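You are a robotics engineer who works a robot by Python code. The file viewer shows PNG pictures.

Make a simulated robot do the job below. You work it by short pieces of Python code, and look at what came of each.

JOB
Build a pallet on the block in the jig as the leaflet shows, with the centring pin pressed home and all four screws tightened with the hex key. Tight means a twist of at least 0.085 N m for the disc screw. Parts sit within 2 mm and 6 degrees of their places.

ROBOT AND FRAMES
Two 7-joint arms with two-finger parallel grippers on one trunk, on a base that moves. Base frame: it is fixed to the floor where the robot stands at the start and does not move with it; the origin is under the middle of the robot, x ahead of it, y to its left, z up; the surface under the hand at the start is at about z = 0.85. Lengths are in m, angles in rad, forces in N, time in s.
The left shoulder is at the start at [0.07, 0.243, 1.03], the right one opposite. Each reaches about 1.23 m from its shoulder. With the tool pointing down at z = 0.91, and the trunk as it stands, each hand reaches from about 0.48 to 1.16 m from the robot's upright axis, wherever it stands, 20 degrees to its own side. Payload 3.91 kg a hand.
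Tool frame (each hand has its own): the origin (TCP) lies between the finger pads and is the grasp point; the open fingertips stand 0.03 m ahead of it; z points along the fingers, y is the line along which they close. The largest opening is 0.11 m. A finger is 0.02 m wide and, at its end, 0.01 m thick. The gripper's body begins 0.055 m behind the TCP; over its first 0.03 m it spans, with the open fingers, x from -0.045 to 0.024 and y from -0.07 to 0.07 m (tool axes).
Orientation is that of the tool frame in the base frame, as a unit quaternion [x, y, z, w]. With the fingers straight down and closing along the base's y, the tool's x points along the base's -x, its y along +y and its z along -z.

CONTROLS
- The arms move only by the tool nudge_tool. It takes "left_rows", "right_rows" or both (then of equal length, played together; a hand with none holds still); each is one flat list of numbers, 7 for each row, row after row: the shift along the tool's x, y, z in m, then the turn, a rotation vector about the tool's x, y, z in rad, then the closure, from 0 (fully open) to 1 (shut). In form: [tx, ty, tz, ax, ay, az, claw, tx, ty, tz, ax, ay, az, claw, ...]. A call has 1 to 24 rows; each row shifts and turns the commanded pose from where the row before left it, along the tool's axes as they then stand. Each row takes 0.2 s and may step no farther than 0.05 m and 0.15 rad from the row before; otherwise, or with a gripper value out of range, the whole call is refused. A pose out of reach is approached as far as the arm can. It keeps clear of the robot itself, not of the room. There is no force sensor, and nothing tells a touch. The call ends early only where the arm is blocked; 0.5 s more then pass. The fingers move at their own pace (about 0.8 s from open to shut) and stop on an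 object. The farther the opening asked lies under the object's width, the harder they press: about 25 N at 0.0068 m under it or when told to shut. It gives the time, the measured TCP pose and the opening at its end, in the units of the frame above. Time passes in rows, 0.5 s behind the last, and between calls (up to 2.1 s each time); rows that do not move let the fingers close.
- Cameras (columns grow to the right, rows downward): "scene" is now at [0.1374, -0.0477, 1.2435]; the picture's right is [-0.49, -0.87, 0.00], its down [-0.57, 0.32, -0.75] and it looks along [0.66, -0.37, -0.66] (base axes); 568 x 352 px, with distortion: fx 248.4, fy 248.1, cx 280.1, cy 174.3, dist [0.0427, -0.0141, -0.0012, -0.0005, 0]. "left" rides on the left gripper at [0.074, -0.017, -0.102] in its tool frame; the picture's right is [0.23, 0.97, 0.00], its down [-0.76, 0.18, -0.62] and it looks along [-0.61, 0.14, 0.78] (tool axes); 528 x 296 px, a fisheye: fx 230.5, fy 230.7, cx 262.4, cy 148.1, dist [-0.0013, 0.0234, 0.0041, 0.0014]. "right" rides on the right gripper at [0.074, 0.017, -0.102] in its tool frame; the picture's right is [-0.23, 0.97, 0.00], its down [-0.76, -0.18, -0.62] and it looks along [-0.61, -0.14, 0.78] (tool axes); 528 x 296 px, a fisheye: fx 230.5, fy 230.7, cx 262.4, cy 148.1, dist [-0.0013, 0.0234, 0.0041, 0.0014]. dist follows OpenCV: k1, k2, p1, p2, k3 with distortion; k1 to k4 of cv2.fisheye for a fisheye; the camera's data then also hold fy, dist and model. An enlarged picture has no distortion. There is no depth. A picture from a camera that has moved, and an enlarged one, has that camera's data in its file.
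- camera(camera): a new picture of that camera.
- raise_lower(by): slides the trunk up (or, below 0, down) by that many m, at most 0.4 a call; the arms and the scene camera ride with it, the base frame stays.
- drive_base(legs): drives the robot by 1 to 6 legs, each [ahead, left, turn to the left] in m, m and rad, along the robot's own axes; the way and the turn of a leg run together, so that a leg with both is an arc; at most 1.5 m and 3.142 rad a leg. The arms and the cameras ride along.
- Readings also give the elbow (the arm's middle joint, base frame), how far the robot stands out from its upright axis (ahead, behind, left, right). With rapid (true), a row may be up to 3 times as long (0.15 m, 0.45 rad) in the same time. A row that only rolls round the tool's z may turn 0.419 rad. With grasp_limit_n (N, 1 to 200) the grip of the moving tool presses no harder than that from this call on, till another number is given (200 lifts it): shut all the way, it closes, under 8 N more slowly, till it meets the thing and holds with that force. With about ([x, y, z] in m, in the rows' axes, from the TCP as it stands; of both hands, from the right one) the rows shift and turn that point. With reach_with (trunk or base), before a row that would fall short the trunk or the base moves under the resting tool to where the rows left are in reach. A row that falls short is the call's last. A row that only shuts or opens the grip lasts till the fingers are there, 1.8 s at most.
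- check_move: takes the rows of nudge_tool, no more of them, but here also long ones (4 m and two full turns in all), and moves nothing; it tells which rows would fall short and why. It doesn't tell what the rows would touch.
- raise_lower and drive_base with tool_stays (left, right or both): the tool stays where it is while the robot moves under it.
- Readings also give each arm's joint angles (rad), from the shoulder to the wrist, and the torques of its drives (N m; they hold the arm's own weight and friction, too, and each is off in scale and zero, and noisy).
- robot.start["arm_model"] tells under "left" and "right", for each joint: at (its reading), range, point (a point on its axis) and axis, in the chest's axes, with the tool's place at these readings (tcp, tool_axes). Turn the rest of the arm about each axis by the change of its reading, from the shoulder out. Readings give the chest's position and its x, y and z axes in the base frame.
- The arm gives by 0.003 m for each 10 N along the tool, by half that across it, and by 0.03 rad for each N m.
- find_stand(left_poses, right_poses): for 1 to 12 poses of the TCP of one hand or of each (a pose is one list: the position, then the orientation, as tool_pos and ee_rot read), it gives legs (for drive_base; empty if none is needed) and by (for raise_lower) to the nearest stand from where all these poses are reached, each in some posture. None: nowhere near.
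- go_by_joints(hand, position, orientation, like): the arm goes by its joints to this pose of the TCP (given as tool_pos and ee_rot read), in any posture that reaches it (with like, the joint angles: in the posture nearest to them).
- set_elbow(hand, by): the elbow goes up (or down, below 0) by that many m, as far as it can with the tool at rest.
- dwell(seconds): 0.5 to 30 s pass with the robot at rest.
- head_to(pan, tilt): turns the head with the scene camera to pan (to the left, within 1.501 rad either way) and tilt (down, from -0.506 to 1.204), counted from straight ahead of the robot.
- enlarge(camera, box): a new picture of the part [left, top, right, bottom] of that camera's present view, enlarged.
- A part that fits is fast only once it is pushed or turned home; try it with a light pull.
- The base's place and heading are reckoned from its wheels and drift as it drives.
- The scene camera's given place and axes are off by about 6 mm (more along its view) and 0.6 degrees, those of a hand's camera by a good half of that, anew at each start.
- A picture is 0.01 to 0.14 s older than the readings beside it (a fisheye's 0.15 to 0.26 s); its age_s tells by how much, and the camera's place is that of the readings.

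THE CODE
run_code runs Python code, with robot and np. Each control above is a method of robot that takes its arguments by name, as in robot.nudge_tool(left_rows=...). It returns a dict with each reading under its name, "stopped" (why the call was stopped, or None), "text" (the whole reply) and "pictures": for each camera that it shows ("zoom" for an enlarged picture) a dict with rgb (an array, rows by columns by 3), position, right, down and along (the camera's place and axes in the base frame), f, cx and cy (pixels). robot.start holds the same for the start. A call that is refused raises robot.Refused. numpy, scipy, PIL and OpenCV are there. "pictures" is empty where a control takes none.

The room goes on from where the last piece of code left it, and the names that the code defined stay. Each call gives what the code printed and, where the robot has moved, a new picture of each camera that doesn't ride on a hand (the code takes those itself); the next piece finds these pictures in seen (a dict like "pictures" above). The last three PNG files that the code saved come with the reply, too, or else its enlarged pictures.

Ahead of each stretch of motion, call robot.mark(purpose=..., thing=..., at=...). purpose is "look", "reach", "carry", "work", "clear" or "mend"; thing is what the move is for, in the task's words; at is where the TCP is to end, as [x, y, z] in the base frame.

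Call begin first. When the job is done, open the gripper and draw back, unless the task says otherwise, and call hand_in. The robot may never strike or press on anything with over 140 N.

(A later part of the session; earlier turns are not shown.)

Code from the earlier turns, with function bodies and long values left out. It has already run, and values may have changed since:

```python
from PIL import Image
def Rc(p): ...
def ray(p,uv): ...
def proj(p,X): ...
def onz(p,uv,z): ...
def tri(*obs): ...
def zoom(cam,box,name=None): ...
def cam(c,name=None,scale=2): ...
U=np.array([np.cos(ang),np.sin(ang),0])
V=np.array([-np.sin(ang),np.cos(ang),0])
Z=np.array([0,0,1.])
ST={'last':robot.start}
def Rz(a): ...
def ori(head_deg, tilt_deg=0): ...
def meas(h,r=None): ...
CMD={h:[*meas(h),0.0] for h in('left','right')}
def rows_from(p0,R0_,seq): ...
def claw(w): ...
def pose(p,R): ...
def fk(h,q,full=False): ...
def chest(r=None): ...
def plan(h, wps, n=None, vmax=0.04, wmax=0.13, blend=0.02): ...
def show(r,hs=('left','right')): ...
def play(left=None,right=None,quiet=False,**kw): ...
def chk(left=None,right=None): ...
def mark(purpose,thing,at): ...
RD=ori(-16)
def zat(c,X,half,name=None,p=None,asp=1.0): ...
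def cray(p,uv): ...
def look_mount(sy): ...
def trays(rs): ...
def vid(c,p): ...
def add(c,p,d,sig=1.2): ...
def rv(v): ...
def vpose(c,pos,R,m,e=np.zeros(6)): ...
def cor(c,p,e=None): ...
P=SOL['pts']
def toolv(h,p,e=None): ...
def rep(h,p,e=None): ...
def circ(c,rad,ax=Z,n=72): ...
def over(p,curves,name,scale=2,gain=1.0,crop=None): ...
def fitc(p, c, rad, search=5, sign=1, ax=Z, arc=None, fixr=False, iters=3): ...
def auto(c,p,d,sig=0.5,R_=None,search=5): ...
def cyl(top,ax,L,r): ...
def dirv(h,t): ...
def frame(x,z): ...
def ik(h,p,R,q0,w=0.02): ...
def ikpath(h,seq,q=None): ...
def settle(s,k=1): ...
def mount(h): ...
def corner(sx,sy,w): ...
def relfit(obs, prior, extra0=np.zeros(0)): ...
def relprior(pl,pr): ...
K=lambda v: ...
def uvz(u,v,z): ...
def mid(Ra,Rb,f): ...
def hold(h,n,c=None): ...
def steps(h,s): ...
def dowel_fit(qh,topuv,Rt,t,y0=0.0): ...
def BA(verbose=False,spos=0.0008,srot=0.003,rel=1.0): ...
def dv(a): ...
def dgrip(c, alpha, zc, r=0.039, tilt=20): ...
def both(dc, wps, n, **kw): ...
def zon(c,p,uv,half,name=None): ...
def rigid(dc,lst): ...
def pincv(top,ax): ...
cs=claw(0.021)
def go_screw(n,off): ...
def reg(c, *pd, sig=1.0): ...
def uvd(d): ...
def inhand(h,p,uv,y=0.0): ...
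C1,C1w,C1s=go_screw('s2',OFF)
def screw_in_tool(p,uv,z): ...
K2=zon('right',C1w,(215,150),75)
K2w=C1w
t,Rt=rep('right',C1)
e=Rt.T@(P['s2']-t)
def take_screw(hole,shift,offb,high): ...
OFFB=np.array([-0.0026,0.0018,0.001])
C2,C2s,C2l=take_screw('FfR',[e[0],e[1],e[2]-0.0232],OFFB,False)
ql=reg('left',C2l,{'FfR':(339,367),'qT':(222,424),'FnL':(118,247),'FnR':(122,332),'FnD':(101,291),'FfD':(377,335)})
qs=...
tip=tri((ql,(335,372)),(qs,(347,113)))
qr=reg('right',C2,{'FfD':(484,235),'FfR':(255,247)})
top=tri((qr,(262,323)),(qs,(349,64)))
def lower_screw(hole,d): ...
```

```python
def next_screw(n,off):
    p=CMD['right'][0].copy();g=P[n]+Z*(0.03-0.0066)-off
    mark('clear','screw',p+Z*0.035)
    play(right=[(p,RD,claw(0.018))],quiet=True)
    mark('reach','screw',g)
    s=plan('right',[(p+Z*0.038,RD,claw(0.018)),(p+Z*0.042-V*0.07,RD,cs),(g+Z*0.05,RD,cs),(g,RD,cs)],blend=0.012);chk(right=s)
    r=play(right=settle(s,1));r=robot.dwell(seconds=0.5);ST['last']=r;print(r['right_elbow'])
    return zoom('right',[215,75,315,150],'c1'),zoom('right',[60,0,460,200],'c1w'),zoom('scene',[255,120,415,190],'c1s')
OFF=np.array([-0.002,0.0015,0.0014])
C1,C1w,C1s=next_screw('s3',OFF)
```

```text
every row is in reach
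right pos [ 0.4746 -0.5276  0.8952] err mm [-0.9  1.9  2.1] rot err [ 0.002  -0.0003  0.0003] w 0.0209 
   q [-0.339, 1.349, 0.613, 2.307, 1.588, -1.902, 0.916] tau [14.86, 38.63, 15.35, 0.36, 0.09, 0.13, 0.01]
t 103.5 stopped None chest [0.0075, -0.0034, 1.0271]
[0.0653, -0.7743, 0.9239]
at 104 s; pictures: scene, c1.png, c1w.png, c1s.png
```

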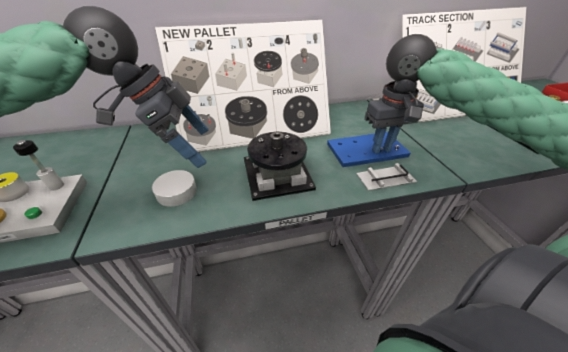

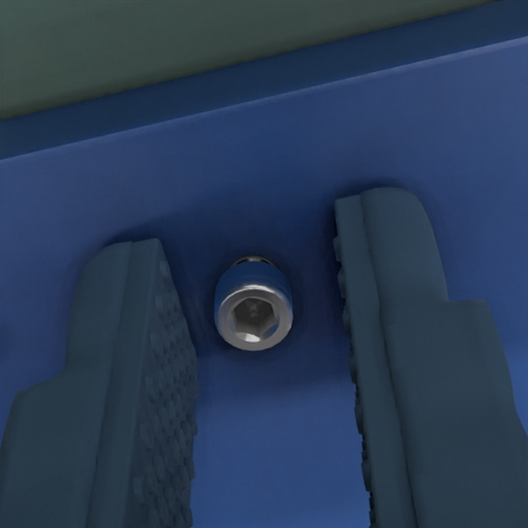

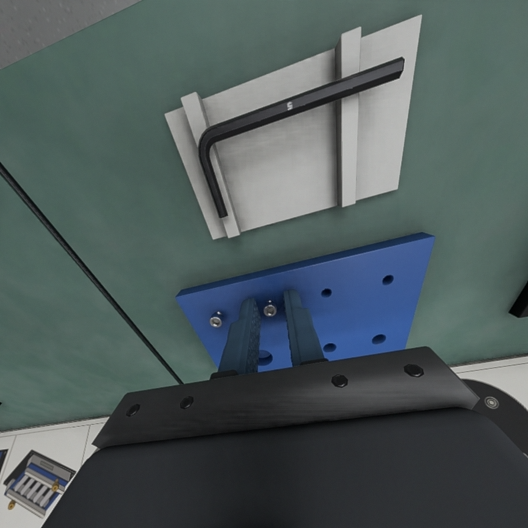

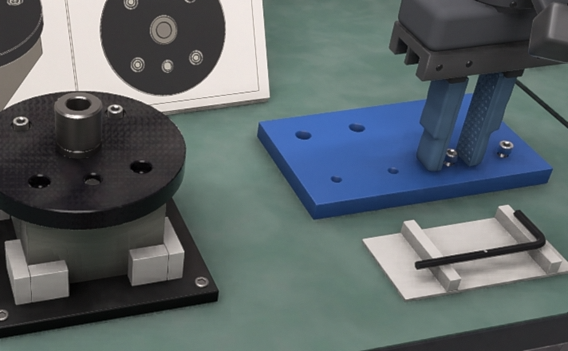

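```python
K3=zon('right',C1w,(295,125),75);K3w=C1w;K3s=zoom('scene',[350,155,425,201])
add('right',C1,{'s3':(254,319)},1.0)
add('right',C1w,{'s4':(215,322),'tNR':(175,298),'tNL':(435,236),'h1':(379,339),'h2':(330,347)},1.0)
add('scene',C1s,{'s4':(507,144),'tNL':(317,204),'tFL':(258,122),'tNR':(553,167),'h1':(302,135),'h2':(357,128),'jNR':(201,282),'qT':(78,103)},1.0)
BA();t,Rt=rep('right',C1);e=Rt.T@(P['s3']-t);print(e)
assert abs(e[0])<0.003 and abs(e[1])<0.003
C2,C2s,C2l=take_screw('FnL',[e[0],e[1],e[2]-0.0232],np.array([-0.0028,0.0018,0.0008]),True)
```

```text
rms 0.47 bad []
tool by view [ 0.4731 -0.5262  0.8942] minus cmd mm [-2.4  3.2  1.1] rot [ 0.0011 -0.0014 -0.0041] tip [ 0.4732 -0.5262  0.8642]
[-0.0008 -0.0013  0.023 ]
w 0.0086
w 0.0086
right pos [ 0.5183 -0.2209  0.9734] err mm [-1.8  2.3  1.6] rot err [-0.0017  0.0023  0.0003] w 0.0086 
   q [-0.572, 2.264, 0.775, 2.374, 2.025, -1.223, 1.449] tau [30.19, 17.44, 13.82, -6.98, 0.01, 0.27, 0.06]
t 110.3 stopped None chest [0.0085, -0.0014, 1.0296]
at 111 s; pictures: scene, c2.png, c2s.png, c2l.png
```

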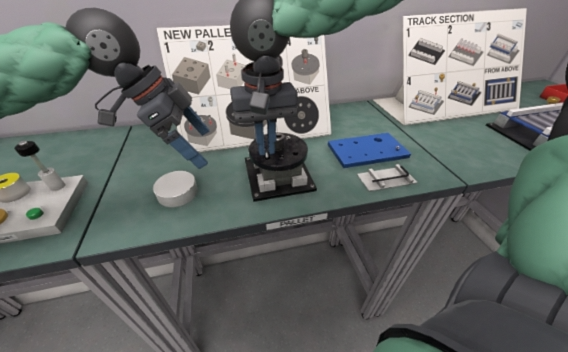

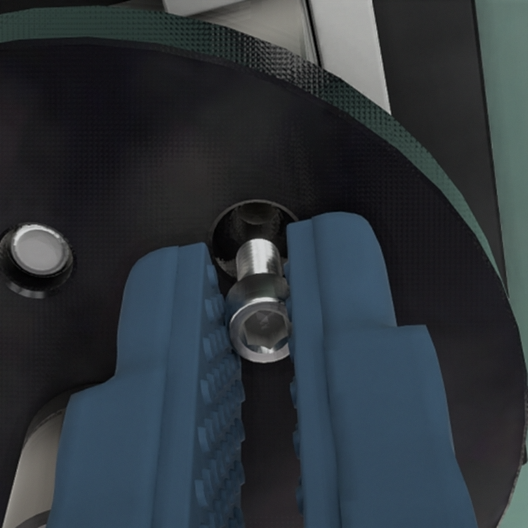

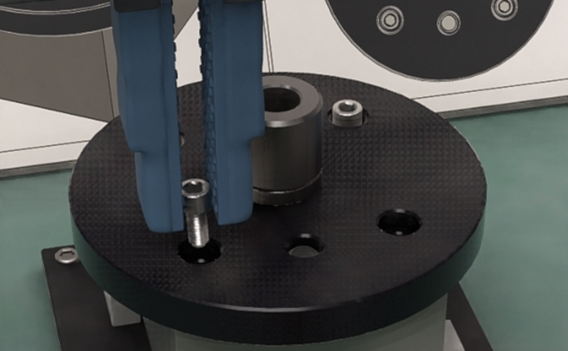

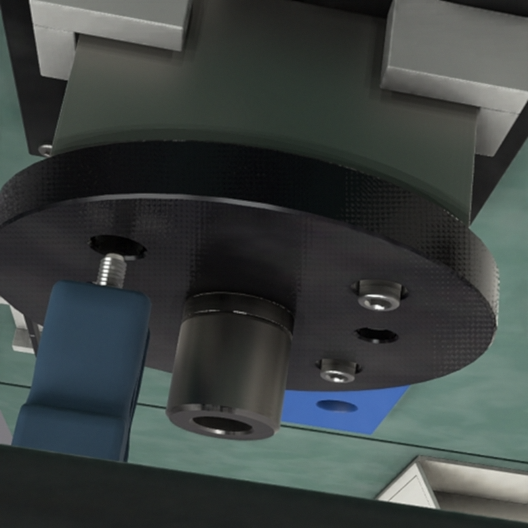

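```python
ql=reg('left',C2l,{'FfR':(339,367),'qT':(222,424),'FnL':(118,247),'FfD':(377,335)})
qs=reg('scene',C2s,{'FnL':(200,249),'FnD':(304.5,244),'FnR':(399,221.5),'jFL':(66,255)})
tip=tri((ql,(115,259)),(qs,(198.5,241)));print(tip,uvd(tip[0]-P['FnL']))
qr=reg('right',C2,{'FnD':(36,261),'FnL':(255,241)})
top=tri((qr,(264,331)),(qs,(194,188)));print(top,uvd(top[0]-P['FnL']))
d=tip[0]-P['FnL'];assert np.linalg.norm(d[:2])<0.002 and 0.001<d[2]<0.005
lower_screw('FnL',d)
```

```text
left reg max res 1.7 [-0.9  0.3 -0.1  1.5  2.5 -1.5]
scene reg max res 1.0 [ 0.3  0.3 -0.2 -0.  -0.2 -0.2]
(array([ 0.5175, -0.2213,  0.9311]), [9.917381542318042e-05, 9.917381542301716e-05]) [0.12 0.17 3.  ]
right reg max res 2.1 [ 0.1 -0.3  1.   0.1 -1.2 -3.2]
(array([ 0.5191, -0.2213,  0.949 ]), [4.6563976782441075e-06, 4.65639767828523e-06]) [ 1.66  0.57 20.95]
right pos [ 0.5183 -0.2215  0.9613] err mm [-1.7  1.8  2.7] rot err [-0.0017  0.0023  0.0003] w 0.0086 
   q [-0.585, 2.265, 0.759, 2.381, 2.0, -1.203, 1.457] tau [29.68, 17.48, 13.52, -6.76, 0.3, 0.15, 0.05]
t 112.4 stopped None chest [0.0085, -0.0014, 1.0296]
at 112 s; pictures: scene, o1.png, o2.png
```

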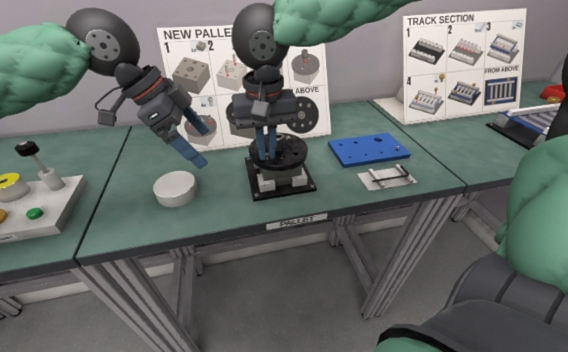

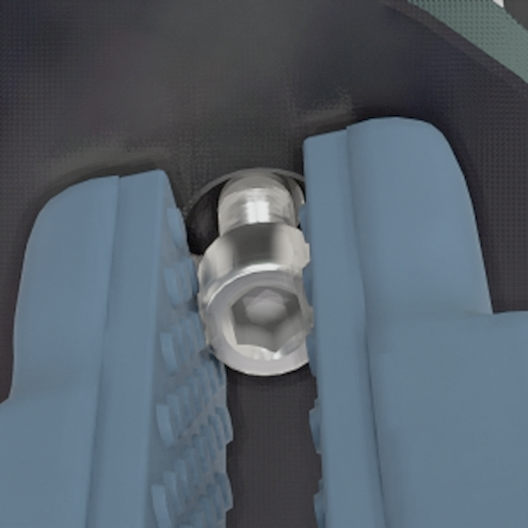

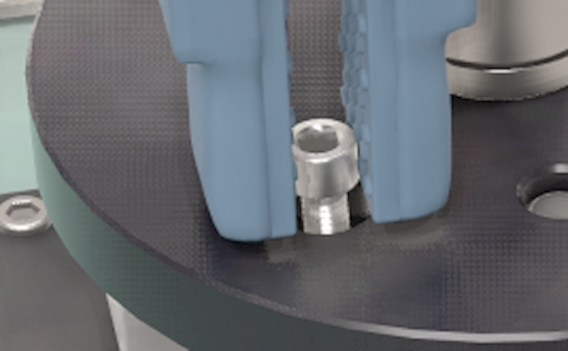

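```python
OFF=np.array([-0.002,0.0024,0.0012])
C1,C1w,C1s=next_screw('s4',OFF)
```

```text
every row is in reach
right pos [ 0.463  -0.5713  0.8957] err mm [-0.7  1.2  2.6] rot err [0.0003 0.002  0.0003] w 0.0221 
   q [-0.527, 1.304, 0.826, 2.269, 1.566, -1.93, 0.806] tau [12.81, 35.84, 17.03, 1.38, 0.31, 0.06, 0.08]
t 116.7 stopped None chest [0.0064, -0.0045, 1.0264]
[0.0328, -0.7723, 0.9111]
at 117 s; pictures: scene, c1.png, c1w.png, c1s.png
```

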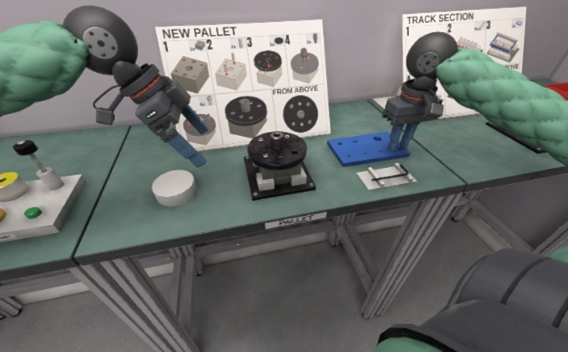

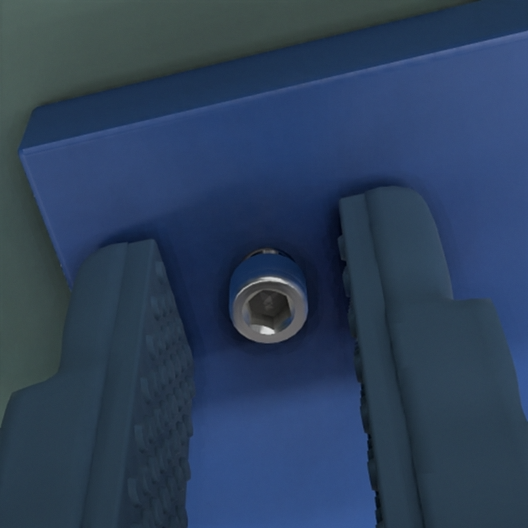

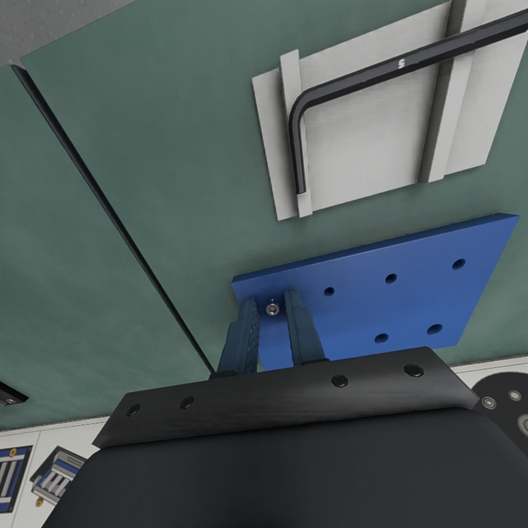

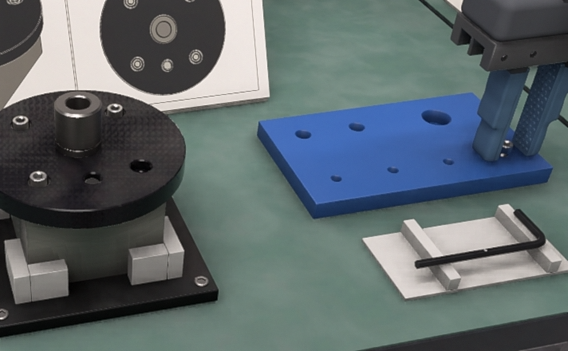

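```python
K4=zon('right',C1w,(330,130),45);K4w=C1w
add('right',C1,{'s4':(268,311),'tNR':(20,152)},1.0)
add('right',C1w,{'tNL':(520,216),'h1':(434,329),'h2':(381,338)},1.0)
add('scene',C1s,{'tNL':(316.5,203.5),'tFL':(258,121.5),'tNR':(553,166.5),'h1':(302,134.5),'h2':(357,127),'jNR':(201,281),'qT':(77.5,102)},1.0)
BA();t,Rt=rep('right',C1);e=Rt.T@(P['s4']-t);print(e)
assert abs(e[0])<0.003 and abs(e[1])<0.003
C2,C2s,C2l=take_screw('FnR',[e[0],e[1],e[2]-0.0232],np.array([-0.0028,0.0018,0.0008]),False)
```

```text
rms 0.47 bad []
tool by view [ 0.4615 -0.5707  0.8946] minus cmd mm [-2.2  1.8  1.5] rot [-0.0001 -0.0009 -0.0017] tip [ 0.4615 -0.5707  0.8646]
[-0.0003  0.0006  0.0234]
w 0.0087
w 0.0087
right pos [ 0.5024 -0.2802  0.9739] err mm [-1.2  2.5  2.3] rot err [-0.0003 -0.002  -0.0017] w 0.0087 
   q [-0.621, 2.047, 0.859, 2.403, 1.95, -1.405, 1.408] tau [25.89, 22.53, 14.25, -6.37, 0.32, 0.15, 0.2]
t 123.2 stopped None chest [0.0085, -0.0025, 1.0278]
at 124 s; pictures: scene, c2.png, c2s.png, c2l.png
```

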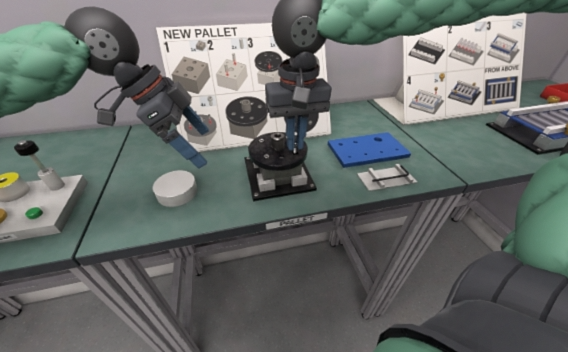

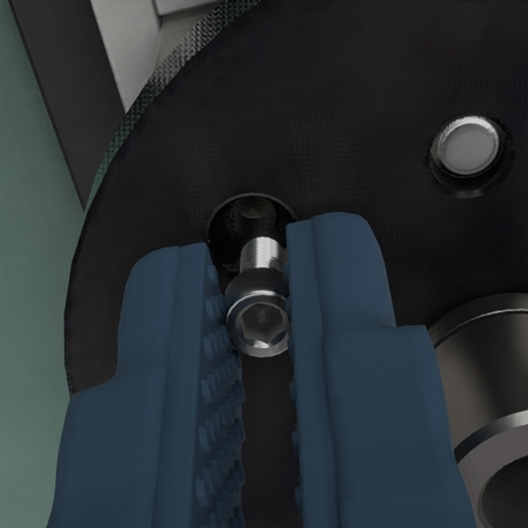

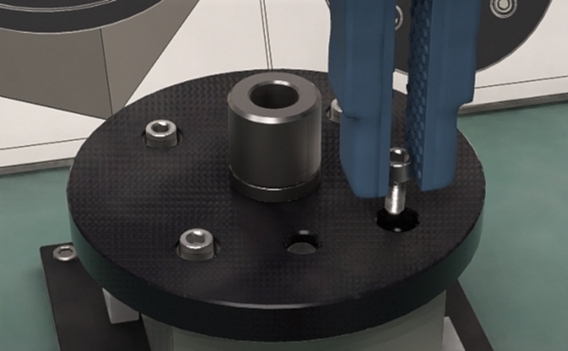

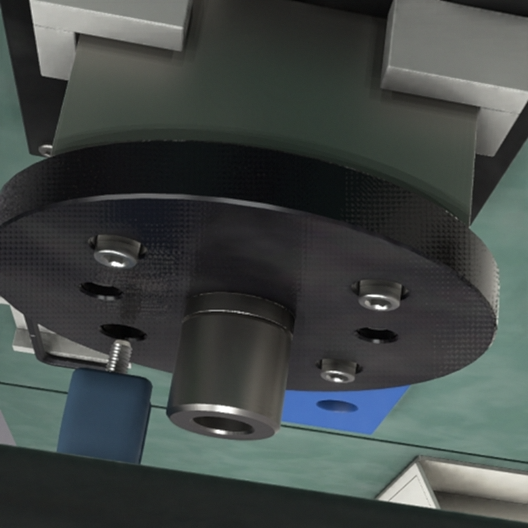

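```python
ql=reg('left',C2l,{'FnR':(122,332),'qT':(222,424),'FnD':(101,291),'FfD':(377,335)})
qs=reg('scene',C2s,{'FnD':(302.5,241),'FnR':(397.5,218.5),'jFL':(64.5,253),'qT':(274.5,94)})
tip=tri((ql,(122.5,344)),(qs,(394,208)));print(tip,uvd(tip[0]-P['FnR']))
qr=reg('right',C2,{'FnD':(471,158),'FnR':(252,235)})
top=tri((qr,(260,325)),(qs,(399,156)));print(top,uvd(top[0]-P['FnR']))
d=tip[0]-P['FnR'];assert np.linalg.norm(d[:2])<0.0025 and 0.001<d[2]<0.005
lower_screw('FnR',d)
```

```text
left reg max res 1.5 [-0.8 -0.  -0.3  1.   1.1 -2. ]
scene reg max res 0.8 [ 0.2  0.3 -0.2 -0.2 -0.5 -0.1]
(array([ 0.5017, -0.2801,  0.9316]), [7.741726095389698e-05, 7.741726095394295e-05]) [0.6  1.02 3.67]
right reg max res 3.0 [ 0.7  0.4  0.5 -0.9 -1.3  4.3]
(array([ 0.5015, -0.2806,  0.9503]), [0.0002751007936821258, 0.0002751007936820397]) [ 0.54  0.49 22.34]
right pos [ 0.5024 -0.2817  0.9592] err mm [-0.4  1.8  1.4] rot err [-0.0023 -0.0017 -0.0017] w 0.0087 
   q [-0.635, 2.044, 0.841, 2.412, 1.922, -1.386, 1.414] tau [26.96, 22.79, 14.64, -6.01, 0.17, 0.13, 0.1]
t 125.3 stopped None chest [0.0084, -0.0024, 1.0278]
at 125 s; pictures: scene, o1.png, o2.png
```

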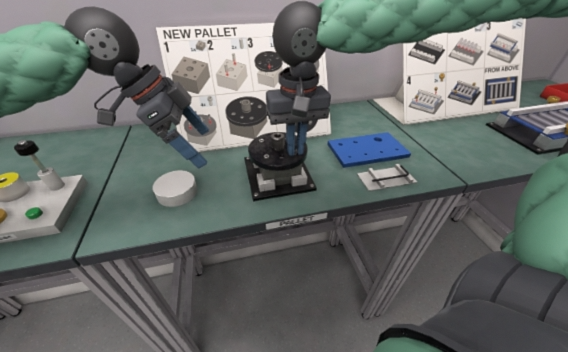

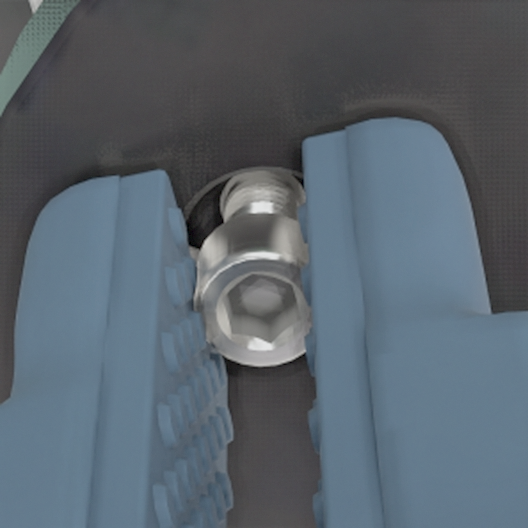

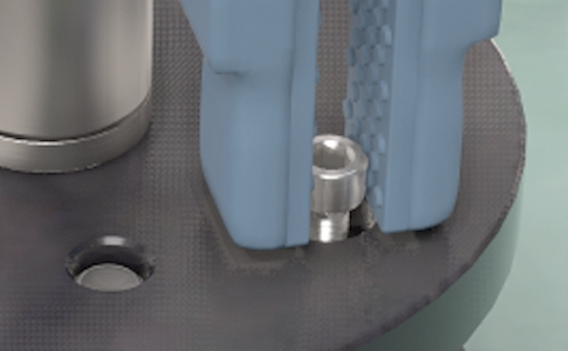

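```python
def sv(p,n,g=0.6,s=1):
    im=Image.fromarray((255*(p['rgb']/255.)**g).astype(np.uint8));im.resize((im.width*s,im.height*s),Image.BICUBIC).save(n+'.png')
sv(K3,'k3',0.55,2);sv(K2,'k2',0.55,2);sv(K3s,'k3s',0.55,2)
```

```text
at 125 s; pictures: k3.png, k2.png, k3s.png
```

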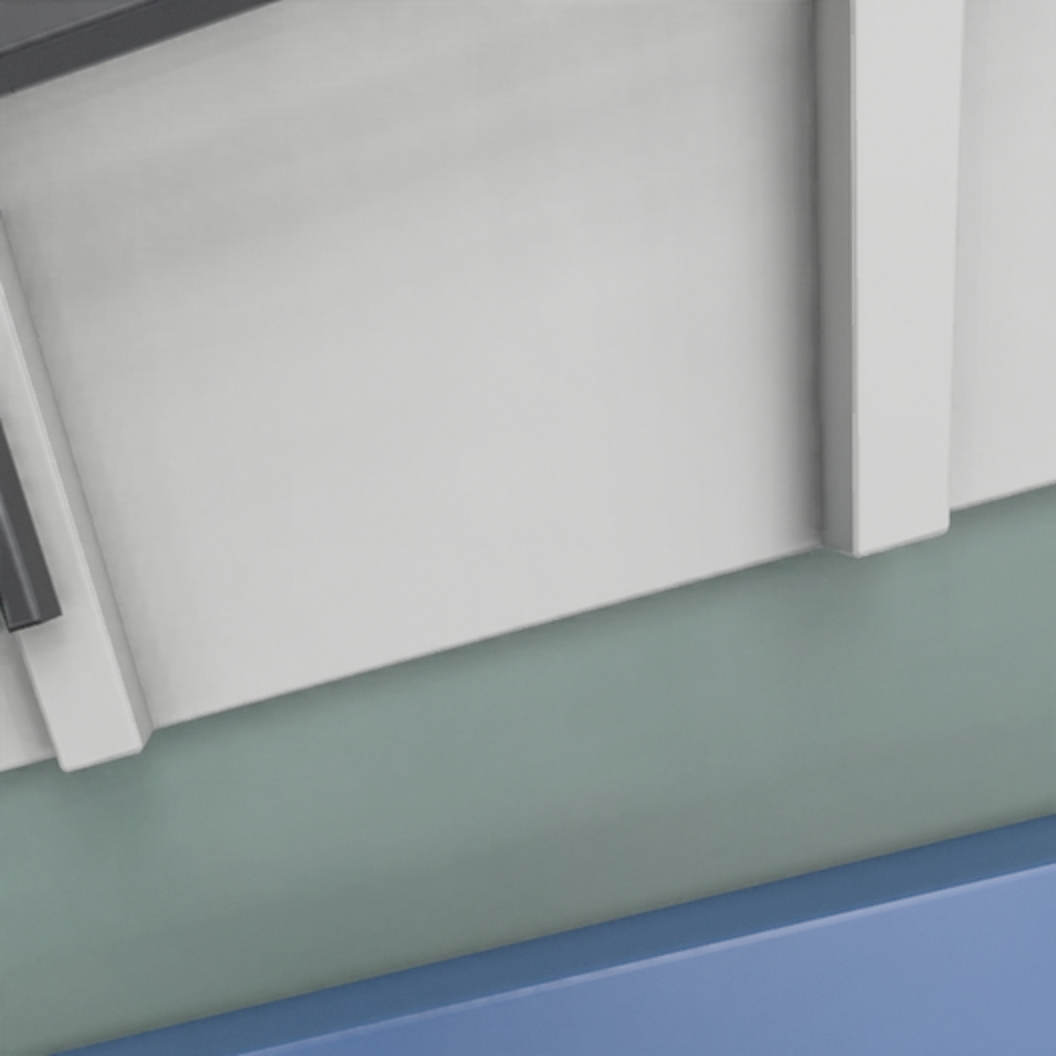

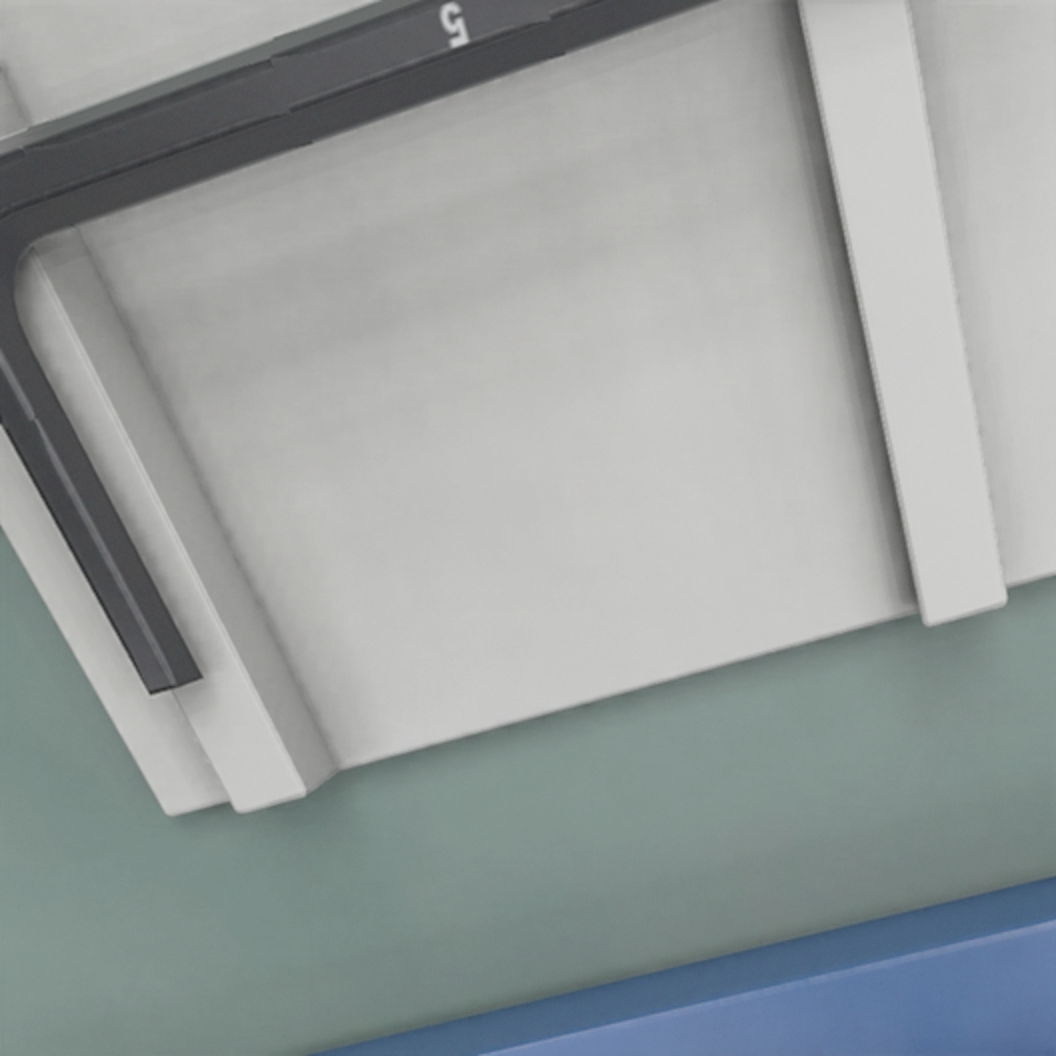

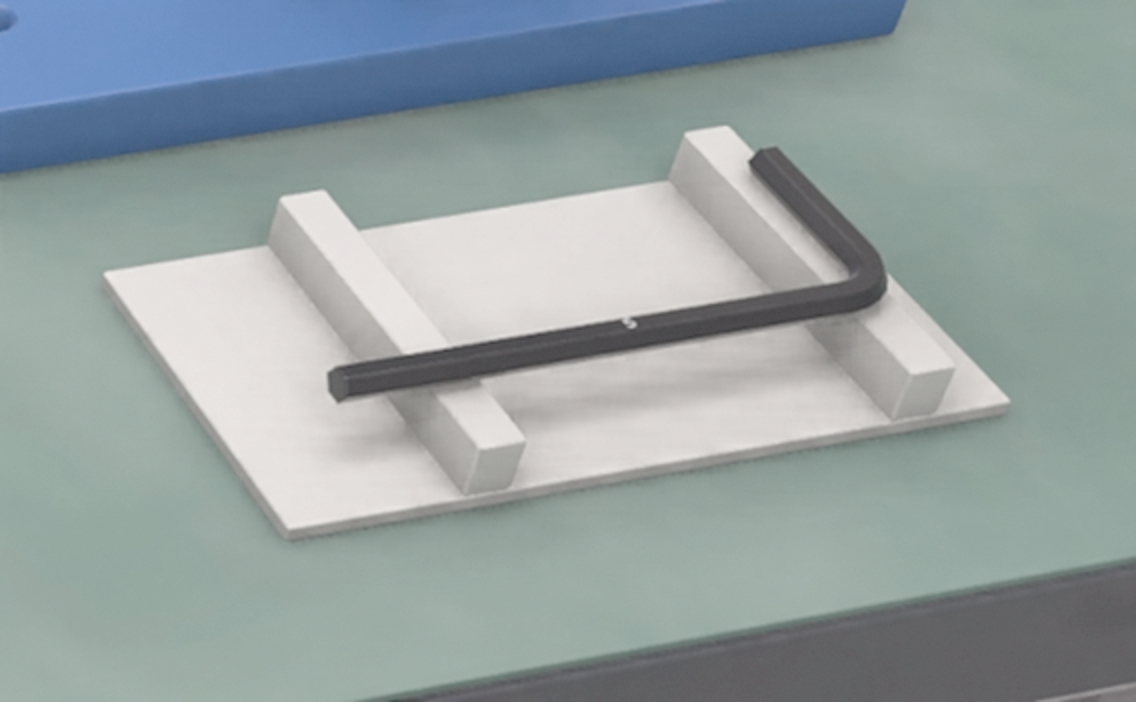

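```python
add('scene',K3s,{'k5':(314.5,161.5),'kT':(169,192.5),'kS':(384,75.5),'r1a':(141,98),'r1b':(162.5,95.5),'r2a':(343.5,65.5),'r2b':(364,62.5),'mFL':(52,136),'mNL':(144,265),'mNR':(505,201)},1.5)
add('right',K3w,{'k5':(289,106),'kT':(403,68),'mFL':(398,189),'mNL':(422,14),'mNR':(165,114)},1.0);add('right',K2w,{'k5':(201,132),'kT':(301.5,98),'mFL':(327,206),'mNL':(321,48),'mNR':(93,138)},1.0);add('right',K4w,{'k5':(401,64),'kS':(301,192)},1.0)
add('right',K2,{'kS':(80,345),'r1a':(504,301),'r1b':(463,313),'r2a':(153,397),'r2b':(119,406)},2);add('right',K3,{'kS':(12,314),'r1a':(475,265),'r1b':(429,278),'r2a':(71,375),'r2b':(31,386)},2)
BA()
for n in('k5','kT','kS','r1a','r1b','r2a','r2b','mFL','mNL','mNR'):print(n,P[n],uvd(P[n]))
q=cor('right',K3w);print([uvd(onz(q,a,P['kT'][2])) for a in((205,145),(207,160),(230,128))])
```

```text
rms 0.46 bad []
k5 [ 0.3883 -0.4704  0.8666] [ 502.27 -346.06  866.65]
kT [ 0.4012 -0.4247  0.8645] [ 502.19 -298.59  864.51]
kS [ 0.4076 -0.5226  0.866 ] [ 535.21 -390.97  866.04]
r1a [ 0.4397 -0.4521  0.8617] [ 546.77 -314.3   861.75]
r1b [ 0.4378 -0.4593  0.8614] [ 546.91 -321.81  861.45]
r2a [ 0.4206 -0.5203  0.8617] [ 547.07 -385.13  861.74]
r2b [ 0.4186 -0.5277  0.8614] [ 547.17 -392.83  861.43]
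mFL [ 0.4474 -0.4253  0.8515] [ 546.83 -286.43  851.53]
mNL [ 0.3902 -0.409   0.8512] [ 487.3  -286.46  851.21]
mNR [ 0.358  -0.5238  0.8514] [ 487.79 -405.69  851.39]
[array([ 504.82, -388.09,  864.51]), array([ 510.1 , -389.45,  864.51]), array([ 502.21, -374.16,  864.51])]
at 125 s; pictures: none, as the robot has not moved
```

```python
RK=ori(-105.9);tk=45
RLh=ori(-105.9,tk);zLh=RLh[:,2];RRh=frame(U,RLh[:,0])
Hk=uvz(0.54,-0.30,0.985)      # point of the key's axis between the left pads
KG=uvz(0.5022,-0.3345,0.8642)
pLh=Hk-zLh*0.023
pRh=Hk-RRh[:,2]*(0.0565-0.002)
pRw=pRh-RRh[:,2]*0.17
OFFL=np.array([-0.0018,0.0005,0.001])
gK=KG+Z*0.023-OFFL
p=CMD['right'][0].copy()
sR=plan('right',[(p+Z*0.04,RD,claw(0.018)),(uvz(0.55,-0.33,1.07),ori(60),claw(0.02)),(uvz(0.545,-0.43,1.13),mid(ori(130),RRh,0.35),claw(0.02)),(pRw,RRh,claw(0.022))],n=28,blend=0.012)
sL=hold('left',7)+plan('left',[(uvz(0.54,-0.02,1.015),ori(-106,12),claw(0.05)),(uvz(0.505,-0.25,1.0),RK,claw(0.02)),(gK+Z*0.065,RK,claw(0.018)),(gK+Z*0.025,RK,claw(0.018))],n=21)
print(steps('left',sL),steps('right',sR))
def blobs(p,R): return [(p+R@np.array(c),r) for c,r in(((0,0,0.02),0.025),((0,0,-0.03),0.03),((-0.01,0.045,-0.085),0.045),((-0.01,-0.045,-0.085),0.045),((0.075,0,-0.105),0.04),((0,0,-0.14),0.05),((0,0,-0.19),0.06))]
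def gap(a,b): return min(np.linalg.norm(c-d)-r-s for c,r in blobs(*a[:2]) for d,s in blobs(*b[:2]))
print(np.round([gap(a,b) for a,b in zip(sL,sR)],2),gap((gK,RK),(pRw,RRh)),gap((pLh,RLh),(pRh,RRh)))
chk(left=sL[1::2]+[(gK,RK,0),(pLh,RLh,0),(pLh,RLh,0)],right=sR[1::2]+[sR[-1],sR[-1],(pRh,RRh,0)])
print(ikpath('right',sR[1::2]+[(pRh,RRh,0)]),ikpath('left',sL[1::2]+[(gK,RK,0)]),ikpath('left',sL[1::2]+[(gK,RK,0),(pLh,RLh,0)]))
```

```text
(np.float64(0.026), np.float64(0.067)) (np.float64(0.025), np.float64(0.138))
[0.1  0.1  0.12 0.14 0.16 0.18 0.21 0.23 0.23 0.23 0.23 0.23 0.22 0.21 0.19 0.17 0.15 0.12 0.1  0.08 0.06 0.05 0.05 0.05 0.03 0.03 0.03 0.03] 0.0425478755763641 -0.015369810858154476
every row is in reach
(array([-0.66,  1.23,  1.16,  2.29,  2.22, -1.52, -2.26]), np.float64(0.0)) (array([ 1.79, -0.37, -1.61,  1.61,  1.77, -1.44,  0.12]), np.float64(0.0)) (array([ 1.57, -0.05, -1.36,  1.86,  1.57, -0.99,  0.08]), np.float64(0.0))
at 125 s; pictures: scene
```

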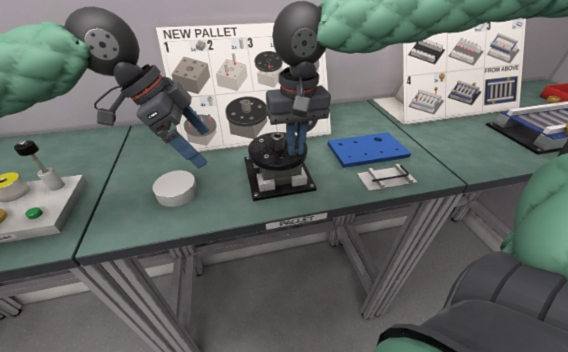

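```python
pRw=pRh-RRh[:,2]*0.19
mark('clear','screw',p+Z*0.04)
play(right=[(p,RD,claw(0.018))],quiet=True)
sR=plan('right',[(p+Z*0.04,RD,claw(0.018)),(uvz(0.55,-0.33,1.07),ori(60),claw(0.02)),(uvz(0.545,-0.44,1.14),mid(ori(130),RRh,0.35),claw(0.02)),(pRw,RRh,claw(0.022))],n=28,blend=0.012)
print(steps('right',sR),min(gap(a,b) for a,b in zip(sL,sR)))
mark('reach','hex key',gK)
r=play(left=sL,right=sR);r=robot.dwell(seconds=0.7);ST['last']=r;print(r['left_elbow'],r['right_elbow'])
E1=zoom('left',[190,20,350,170],'e1');E1w=zoom('left',[100,0,430,180],'e1w');E1s=zoom('scene',[345,140,425,201],'e1s')
```

```text
(np.float64(0.025), np.float64(0.138)) 0.04179508576059467
left pos [ 0.3918 -0.4593  0.9119] err mm [-1.3  0.5  0.7] rot err [ 0.0032  0.0024 -0.0019] w 0.0188 
   q [1.806, -0.354, -1.569, 1.637, 1.784, -1.473, 0.131] tau [34.55, 10.78, 12.86, -5.02, -0.07, 0.47, -0.21]
right pos [ 0.39   -0.6023  1.1604] err mm [0.2 0.4 2.5] rot err [-0.0012  0.0047 -0.0009] w 0.0217 
   q [-0.717, 1.295, 1.513, 2.025, 2.41, -1.822, -2.257] tau [6.52, 34.09, 13.61, -0.74, 0.58, 0.81, 0.0]
t 132.8 stopped None chest [0.0059, -0.0084, 1.0312]
[0.5506, 0.0217, 1.1474] [-0.0006, -0.7726, 0.9463]
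at 133 s; pictures: scene, e1.png, e1w.png, e1s.png
```

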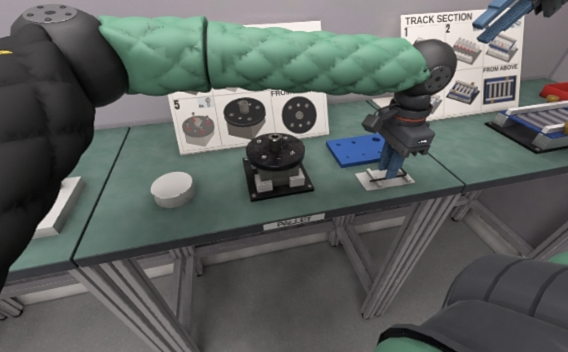

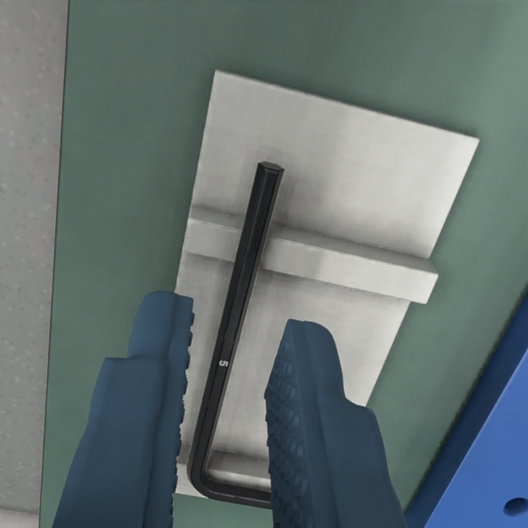

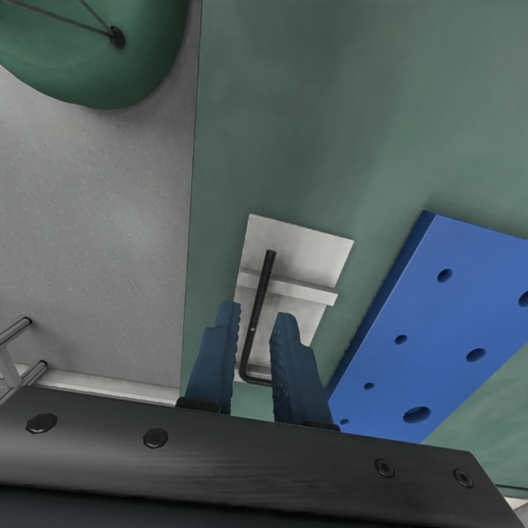

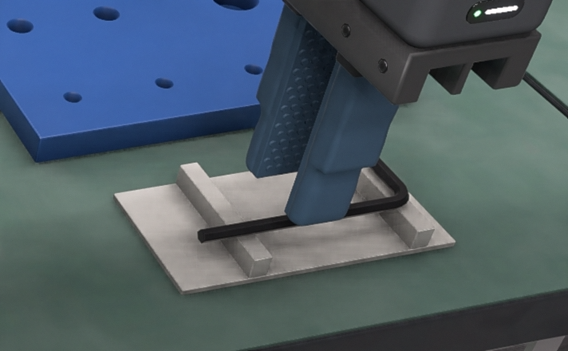

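```python
add('left',E1,{'mNL':(216,70),'mFL':(479,138),'kT':(271,166),'k5':(223,364),'r1a':(438,274),'r1b':(427,303)},1.0)
add('left',E1w,{'tNL':(436,214),'h2':(476,355)},1.0)
add('scene',E1s,{'mFL':(114,194),'mNL':(182,289),'mNR':(455,242),'kT':(202,236),'tNL':(42,139),'h1':(20,26),'h2':(107,13)},1.3)
BA();t,Rt=rep('left',E1)
for n in('kT','k5','kS','r1b','r2a','mNL'):print(n,Rt.T@(P[n]-t))
print(Rt.T@(onz(cor('left',E1),(198,455),P['kT'][2])-t))
```

```text
rms 0.47 bad []
tool by view [ 0.3911 -0.4587  0.9104] minus cmd mm [-2.   1.1 -0.8] rot [ 0.0004  0.0008 -0.0008] tip [ 0.3911 -0.4587  0.8804]
kT [0.0352 0.0004 0.046 ]
k5 [-0.0121  0.0006  0.0438]
kS [-0.0569  0.0336  0.0445]
r1b [0.0123 0.0453 0.0491]
r2a [-0.0511  0.0454  0.0488]
mNL [ 0.0476 -0.0142  0.0591]
[-0.044   0.0003  0.046 ]
at 133 s; pictures: none, as the robot has not moved
```

```python
g=CMD['left'][0]+RK@np.array([-0.0006,0.0004,0.023]);gKact=g.copy();c1=claw(0.014)
mark('reach','hex key',g)
r=play(left=[(g+Z*d,RK,c1) for d in(0.017,0.008,0.002,0,0)]+[(g,RK,1.0)],grasp_limit_n=15)
E2=zoom('left',[205,40,335,170],'e2')
mark('carry','hex key',pLh)
r=play(left=settle([(g+Z*d,RK,1) for d in(0.002,0.006,0.012)],3))
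E3=zoom('left',[205,40,335,170],'e3');E3s=zoom('scene',[350,150,425,201],'e3s')
```

```text
left pos [ 0.3912 -0.459   0.8902] err mm [-2.2  1.5  2. ] rot err [ 0.0064  0.0048 -0.0019] w 0.005 
   q [1.798, -0.358, -1.6, 1.639, 1.777, -1.449, 0.131] tau [35.8, 7.97, 10.87, -3.54, -0.23, 0.34, -0.35]
t 135.2 stopped None chest [0.0053, -0.0072, 1.027]
left pos [ 0.392  -0.4599  0.9015] err mm [-1.4  0.6  1.3] rot err [ 0.0064  0.0048 -0.0019] w 0.005 
   q [1.806, -0.358, -1.585, 1.634, 1.785, -1.461, 0.127] tau [36.38, 6.84, 12.1, -3.09, -0.06, 0.26, -0.26]
t 136.5 stopped None chest [0.0054, -0.0071, 1.027]
at 137 s; pictures: scene, e2.png, e3.png, e3s.png
```

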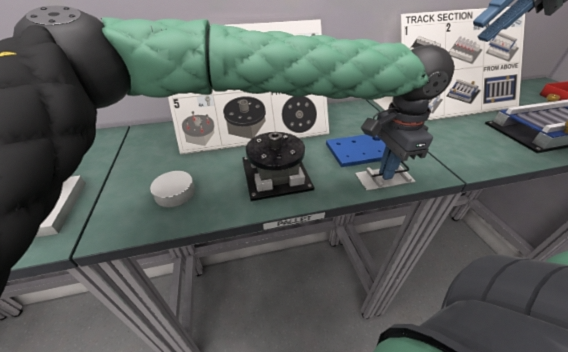

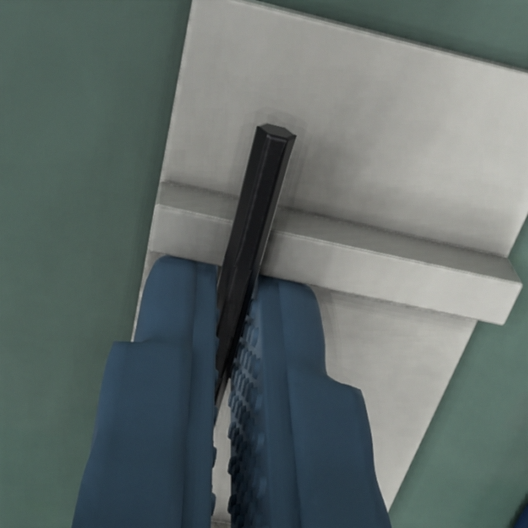

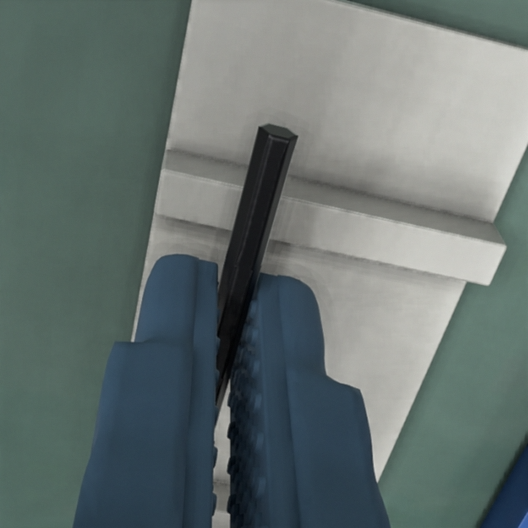

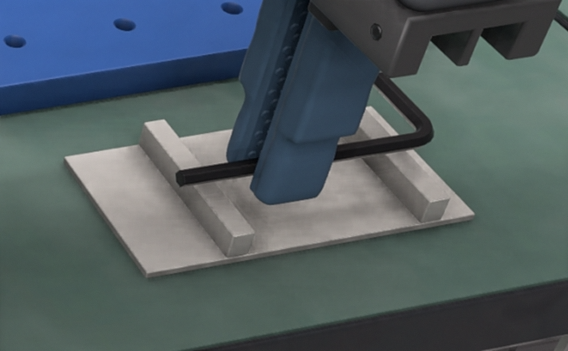

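```python
g=CMD['left'][0].copy()
pRh=Hk-RRh[:,2]*(0.0565-0.008)
pLc=pLh-OFFL;OFFR=np.array([-0.001,0.0015,0.0015])
sL=settle(plan('left',[(g+Z*0.035,RK,1),(pLc-Z*0.02,mid(RK,RLh,0.7),1),(pLc,RLh,1)],n=11),5)
sR=hold('right',5)+plan('right',[(pRh-RRh[:,2]*0.052-OFFR,RRh,claw(0.022))],n=11)
print(steps('left',sL),steps('right',sR),np.round([gap(a,b) for a,b in zip(sL,sR)],3))
r=play(left=sL,right=sR);r=robot.dwell(seconds=0.7);ST['last']=r
F1=zoom('right',[195,20,335,160],'f1');F1l=zoom('left',[205,40,345,185],'f1l');F1s=zat('scene',Hk-RRh[:,2]*0.02,32,'f1s',asp=1.6)
```

```text
(np.float64(0.019), np.float64(0.105)) (np.float64(0.017), np.float64(0.0)) [0.052 0.047 0.063 0.091 0.119 0.136 0.142 0.138 0.13  0.113 0.095 0.078 0.061 0.044 0.034 0.031]
left pos [ 0.4428 -0.4197  1.0013] err mm [-0.6  1.6  1. ] rot err [ 0.0059  0.0005 -0.0011] w 0.005 
   q [1.59, -0.035, -1.367, 1.881, 1.583, -0.979, 0.089] tau [42.06, 1.85, 12.11, -1.48, -0.59, 0.82, -0.1]
right pos [ 0.4182 -0.5051  1.0582] err mm [-0.5  1.2  3.6] rot err [-0.0011  0.0058  0.0017] w 0.0217 
   q [-0.82, 1.251, 1.386, 2.244, 2.307, -1.557, -2.279] tau [5.64, 28.52, 14.92, -1.58, 0.63, 0.81, 0.1]
t 140.0 stopped None chest [0.0065, -0.0061, 1.0267]
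at 141 s; pictures: scene, f1.png, f1l.png, f1s.png
```

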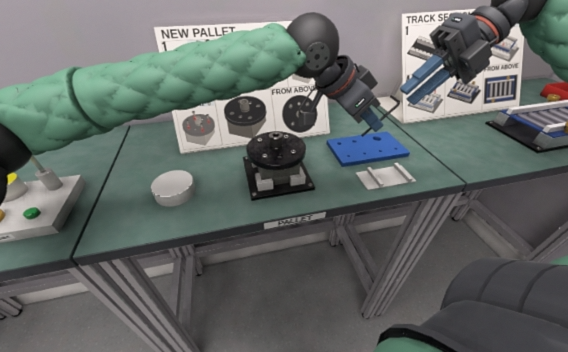

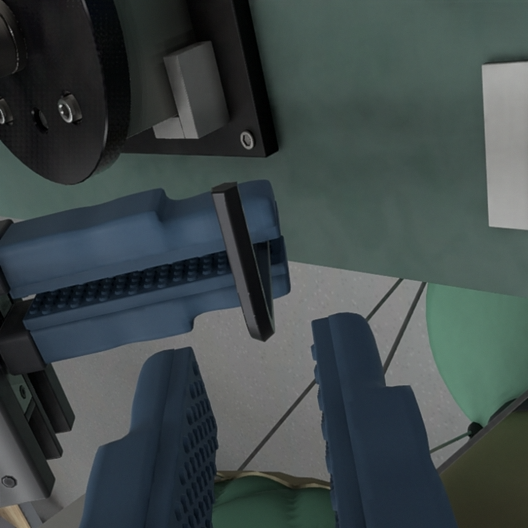

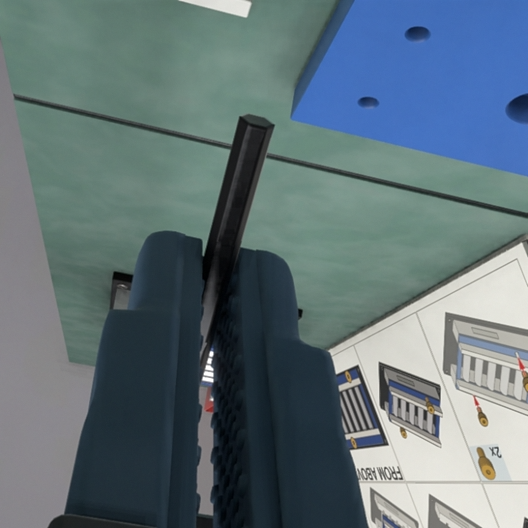

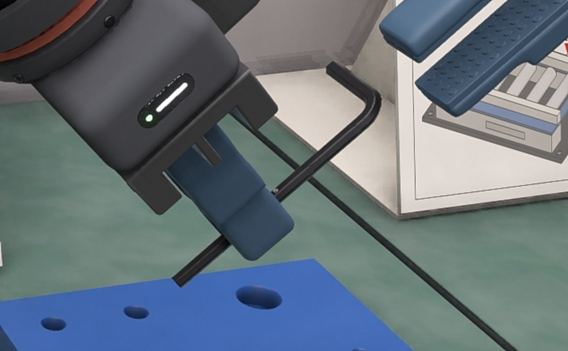

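```python
wl=0.005;kx=-0.0565
tL,RL_=toolv('left',F1l,np.zeros(6));tR,RR_=toolv('right',F1,np.zeros(6))
print('by readings: bend',RR_.T@(tL+RL_@[kx,0,0.023]-tR),'tip',RR_.T@(tL+RL_@[0.0358,0,0.023]-tR))
qr=reg('right',F1,{'jNR':(248,140)});qs=reg('scene',F1s,{'tFR':(314,258)});t,Rt=toolv('right',F1)
for n,a,b in(('short end',(224,187),(331,68)),('bend',(263,331),(377,100))):
    X=tri((qr,a),(qs,b));print(n,X[1],Rt.T@(X[0]-t))
X=tri((cor('left',F1l),(256,121)),(qs,(179,282)));print('tip',X[1],Rt.T@(X[0]-t),RL_.T@(X[0]-tL))
obs=[('right',F1,(283,237),'left',K(corner(-1,1,wl))),('right',F1,(289,262),'left',K(corner(-1,-1,wl))),('right',F1,(224,187),'left',K(np.array([kx,0.0335,0.023]))),('right',F1,(263,331),'left',K(np.array([kx+0.0012,0.0012,0.023])))]
t_,R_,e=relfit(obs,relprior(F1l,F1))
for n,X in(('bend',[kx,0,0.023]),('tip',[0.0358,0,0.023]),('short',[kx,0.0335,0.023])):print(n,R_.T@(np.array(X)-t_))
cv=[np.array([tL+RL_@np.array([x,0,0.023]) for x in np.linspace(kx,0.0358,30)]),np.array([tL+RL_@np.array([kx,y,0.023]) for y in np.linspace(0,0.0335,12)])]
q=cor('right',F1);q['rgb']=(255*(q['rgb']/255.)**0.6).astype(np.uint8);over(q,cv,'o1',3,1,(150,150,400,420));over(qs,cv,'o2',2)
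```

```text
by readings: bend [ 0.0017 -0.0006  0.0445] tip [ 0.0021 -0.0011  0.1368]
right reg max res 0.0 [-0.1  0.   0.   0.   0.2  0.3]
scene reg max res 0.0 [-0.1 -0.  -0.   0.1  0.4 -0.4]
short end [3.976961646819432e-06, 3.976961646649392e-06] [0.0322 0.0001 0.0459]
bend [0.0006404900473276291, 0.0006404900473277303] [0.0022 0.0005 0.0456]
tip [0.0007857465240133907, 0.000785746524013111] [0.0022 0.0018 0.1359] [ 0.0348 -0.0001  0.0259]
res [ 0.7  1.5 -0.4 -0.3  0.4 -4.  -1.   1.2] corr [-0.0017  0.0027 -0.0011  0.0025 -0.     -0.0032]
bend [-0.0007  0.0004  0.0463]
tip [ 0.0001 -0.0001  0.1386]
short [0.0328 0.0004 0.046 ]
at 141 s; pictures: o1.png, o2.png
```

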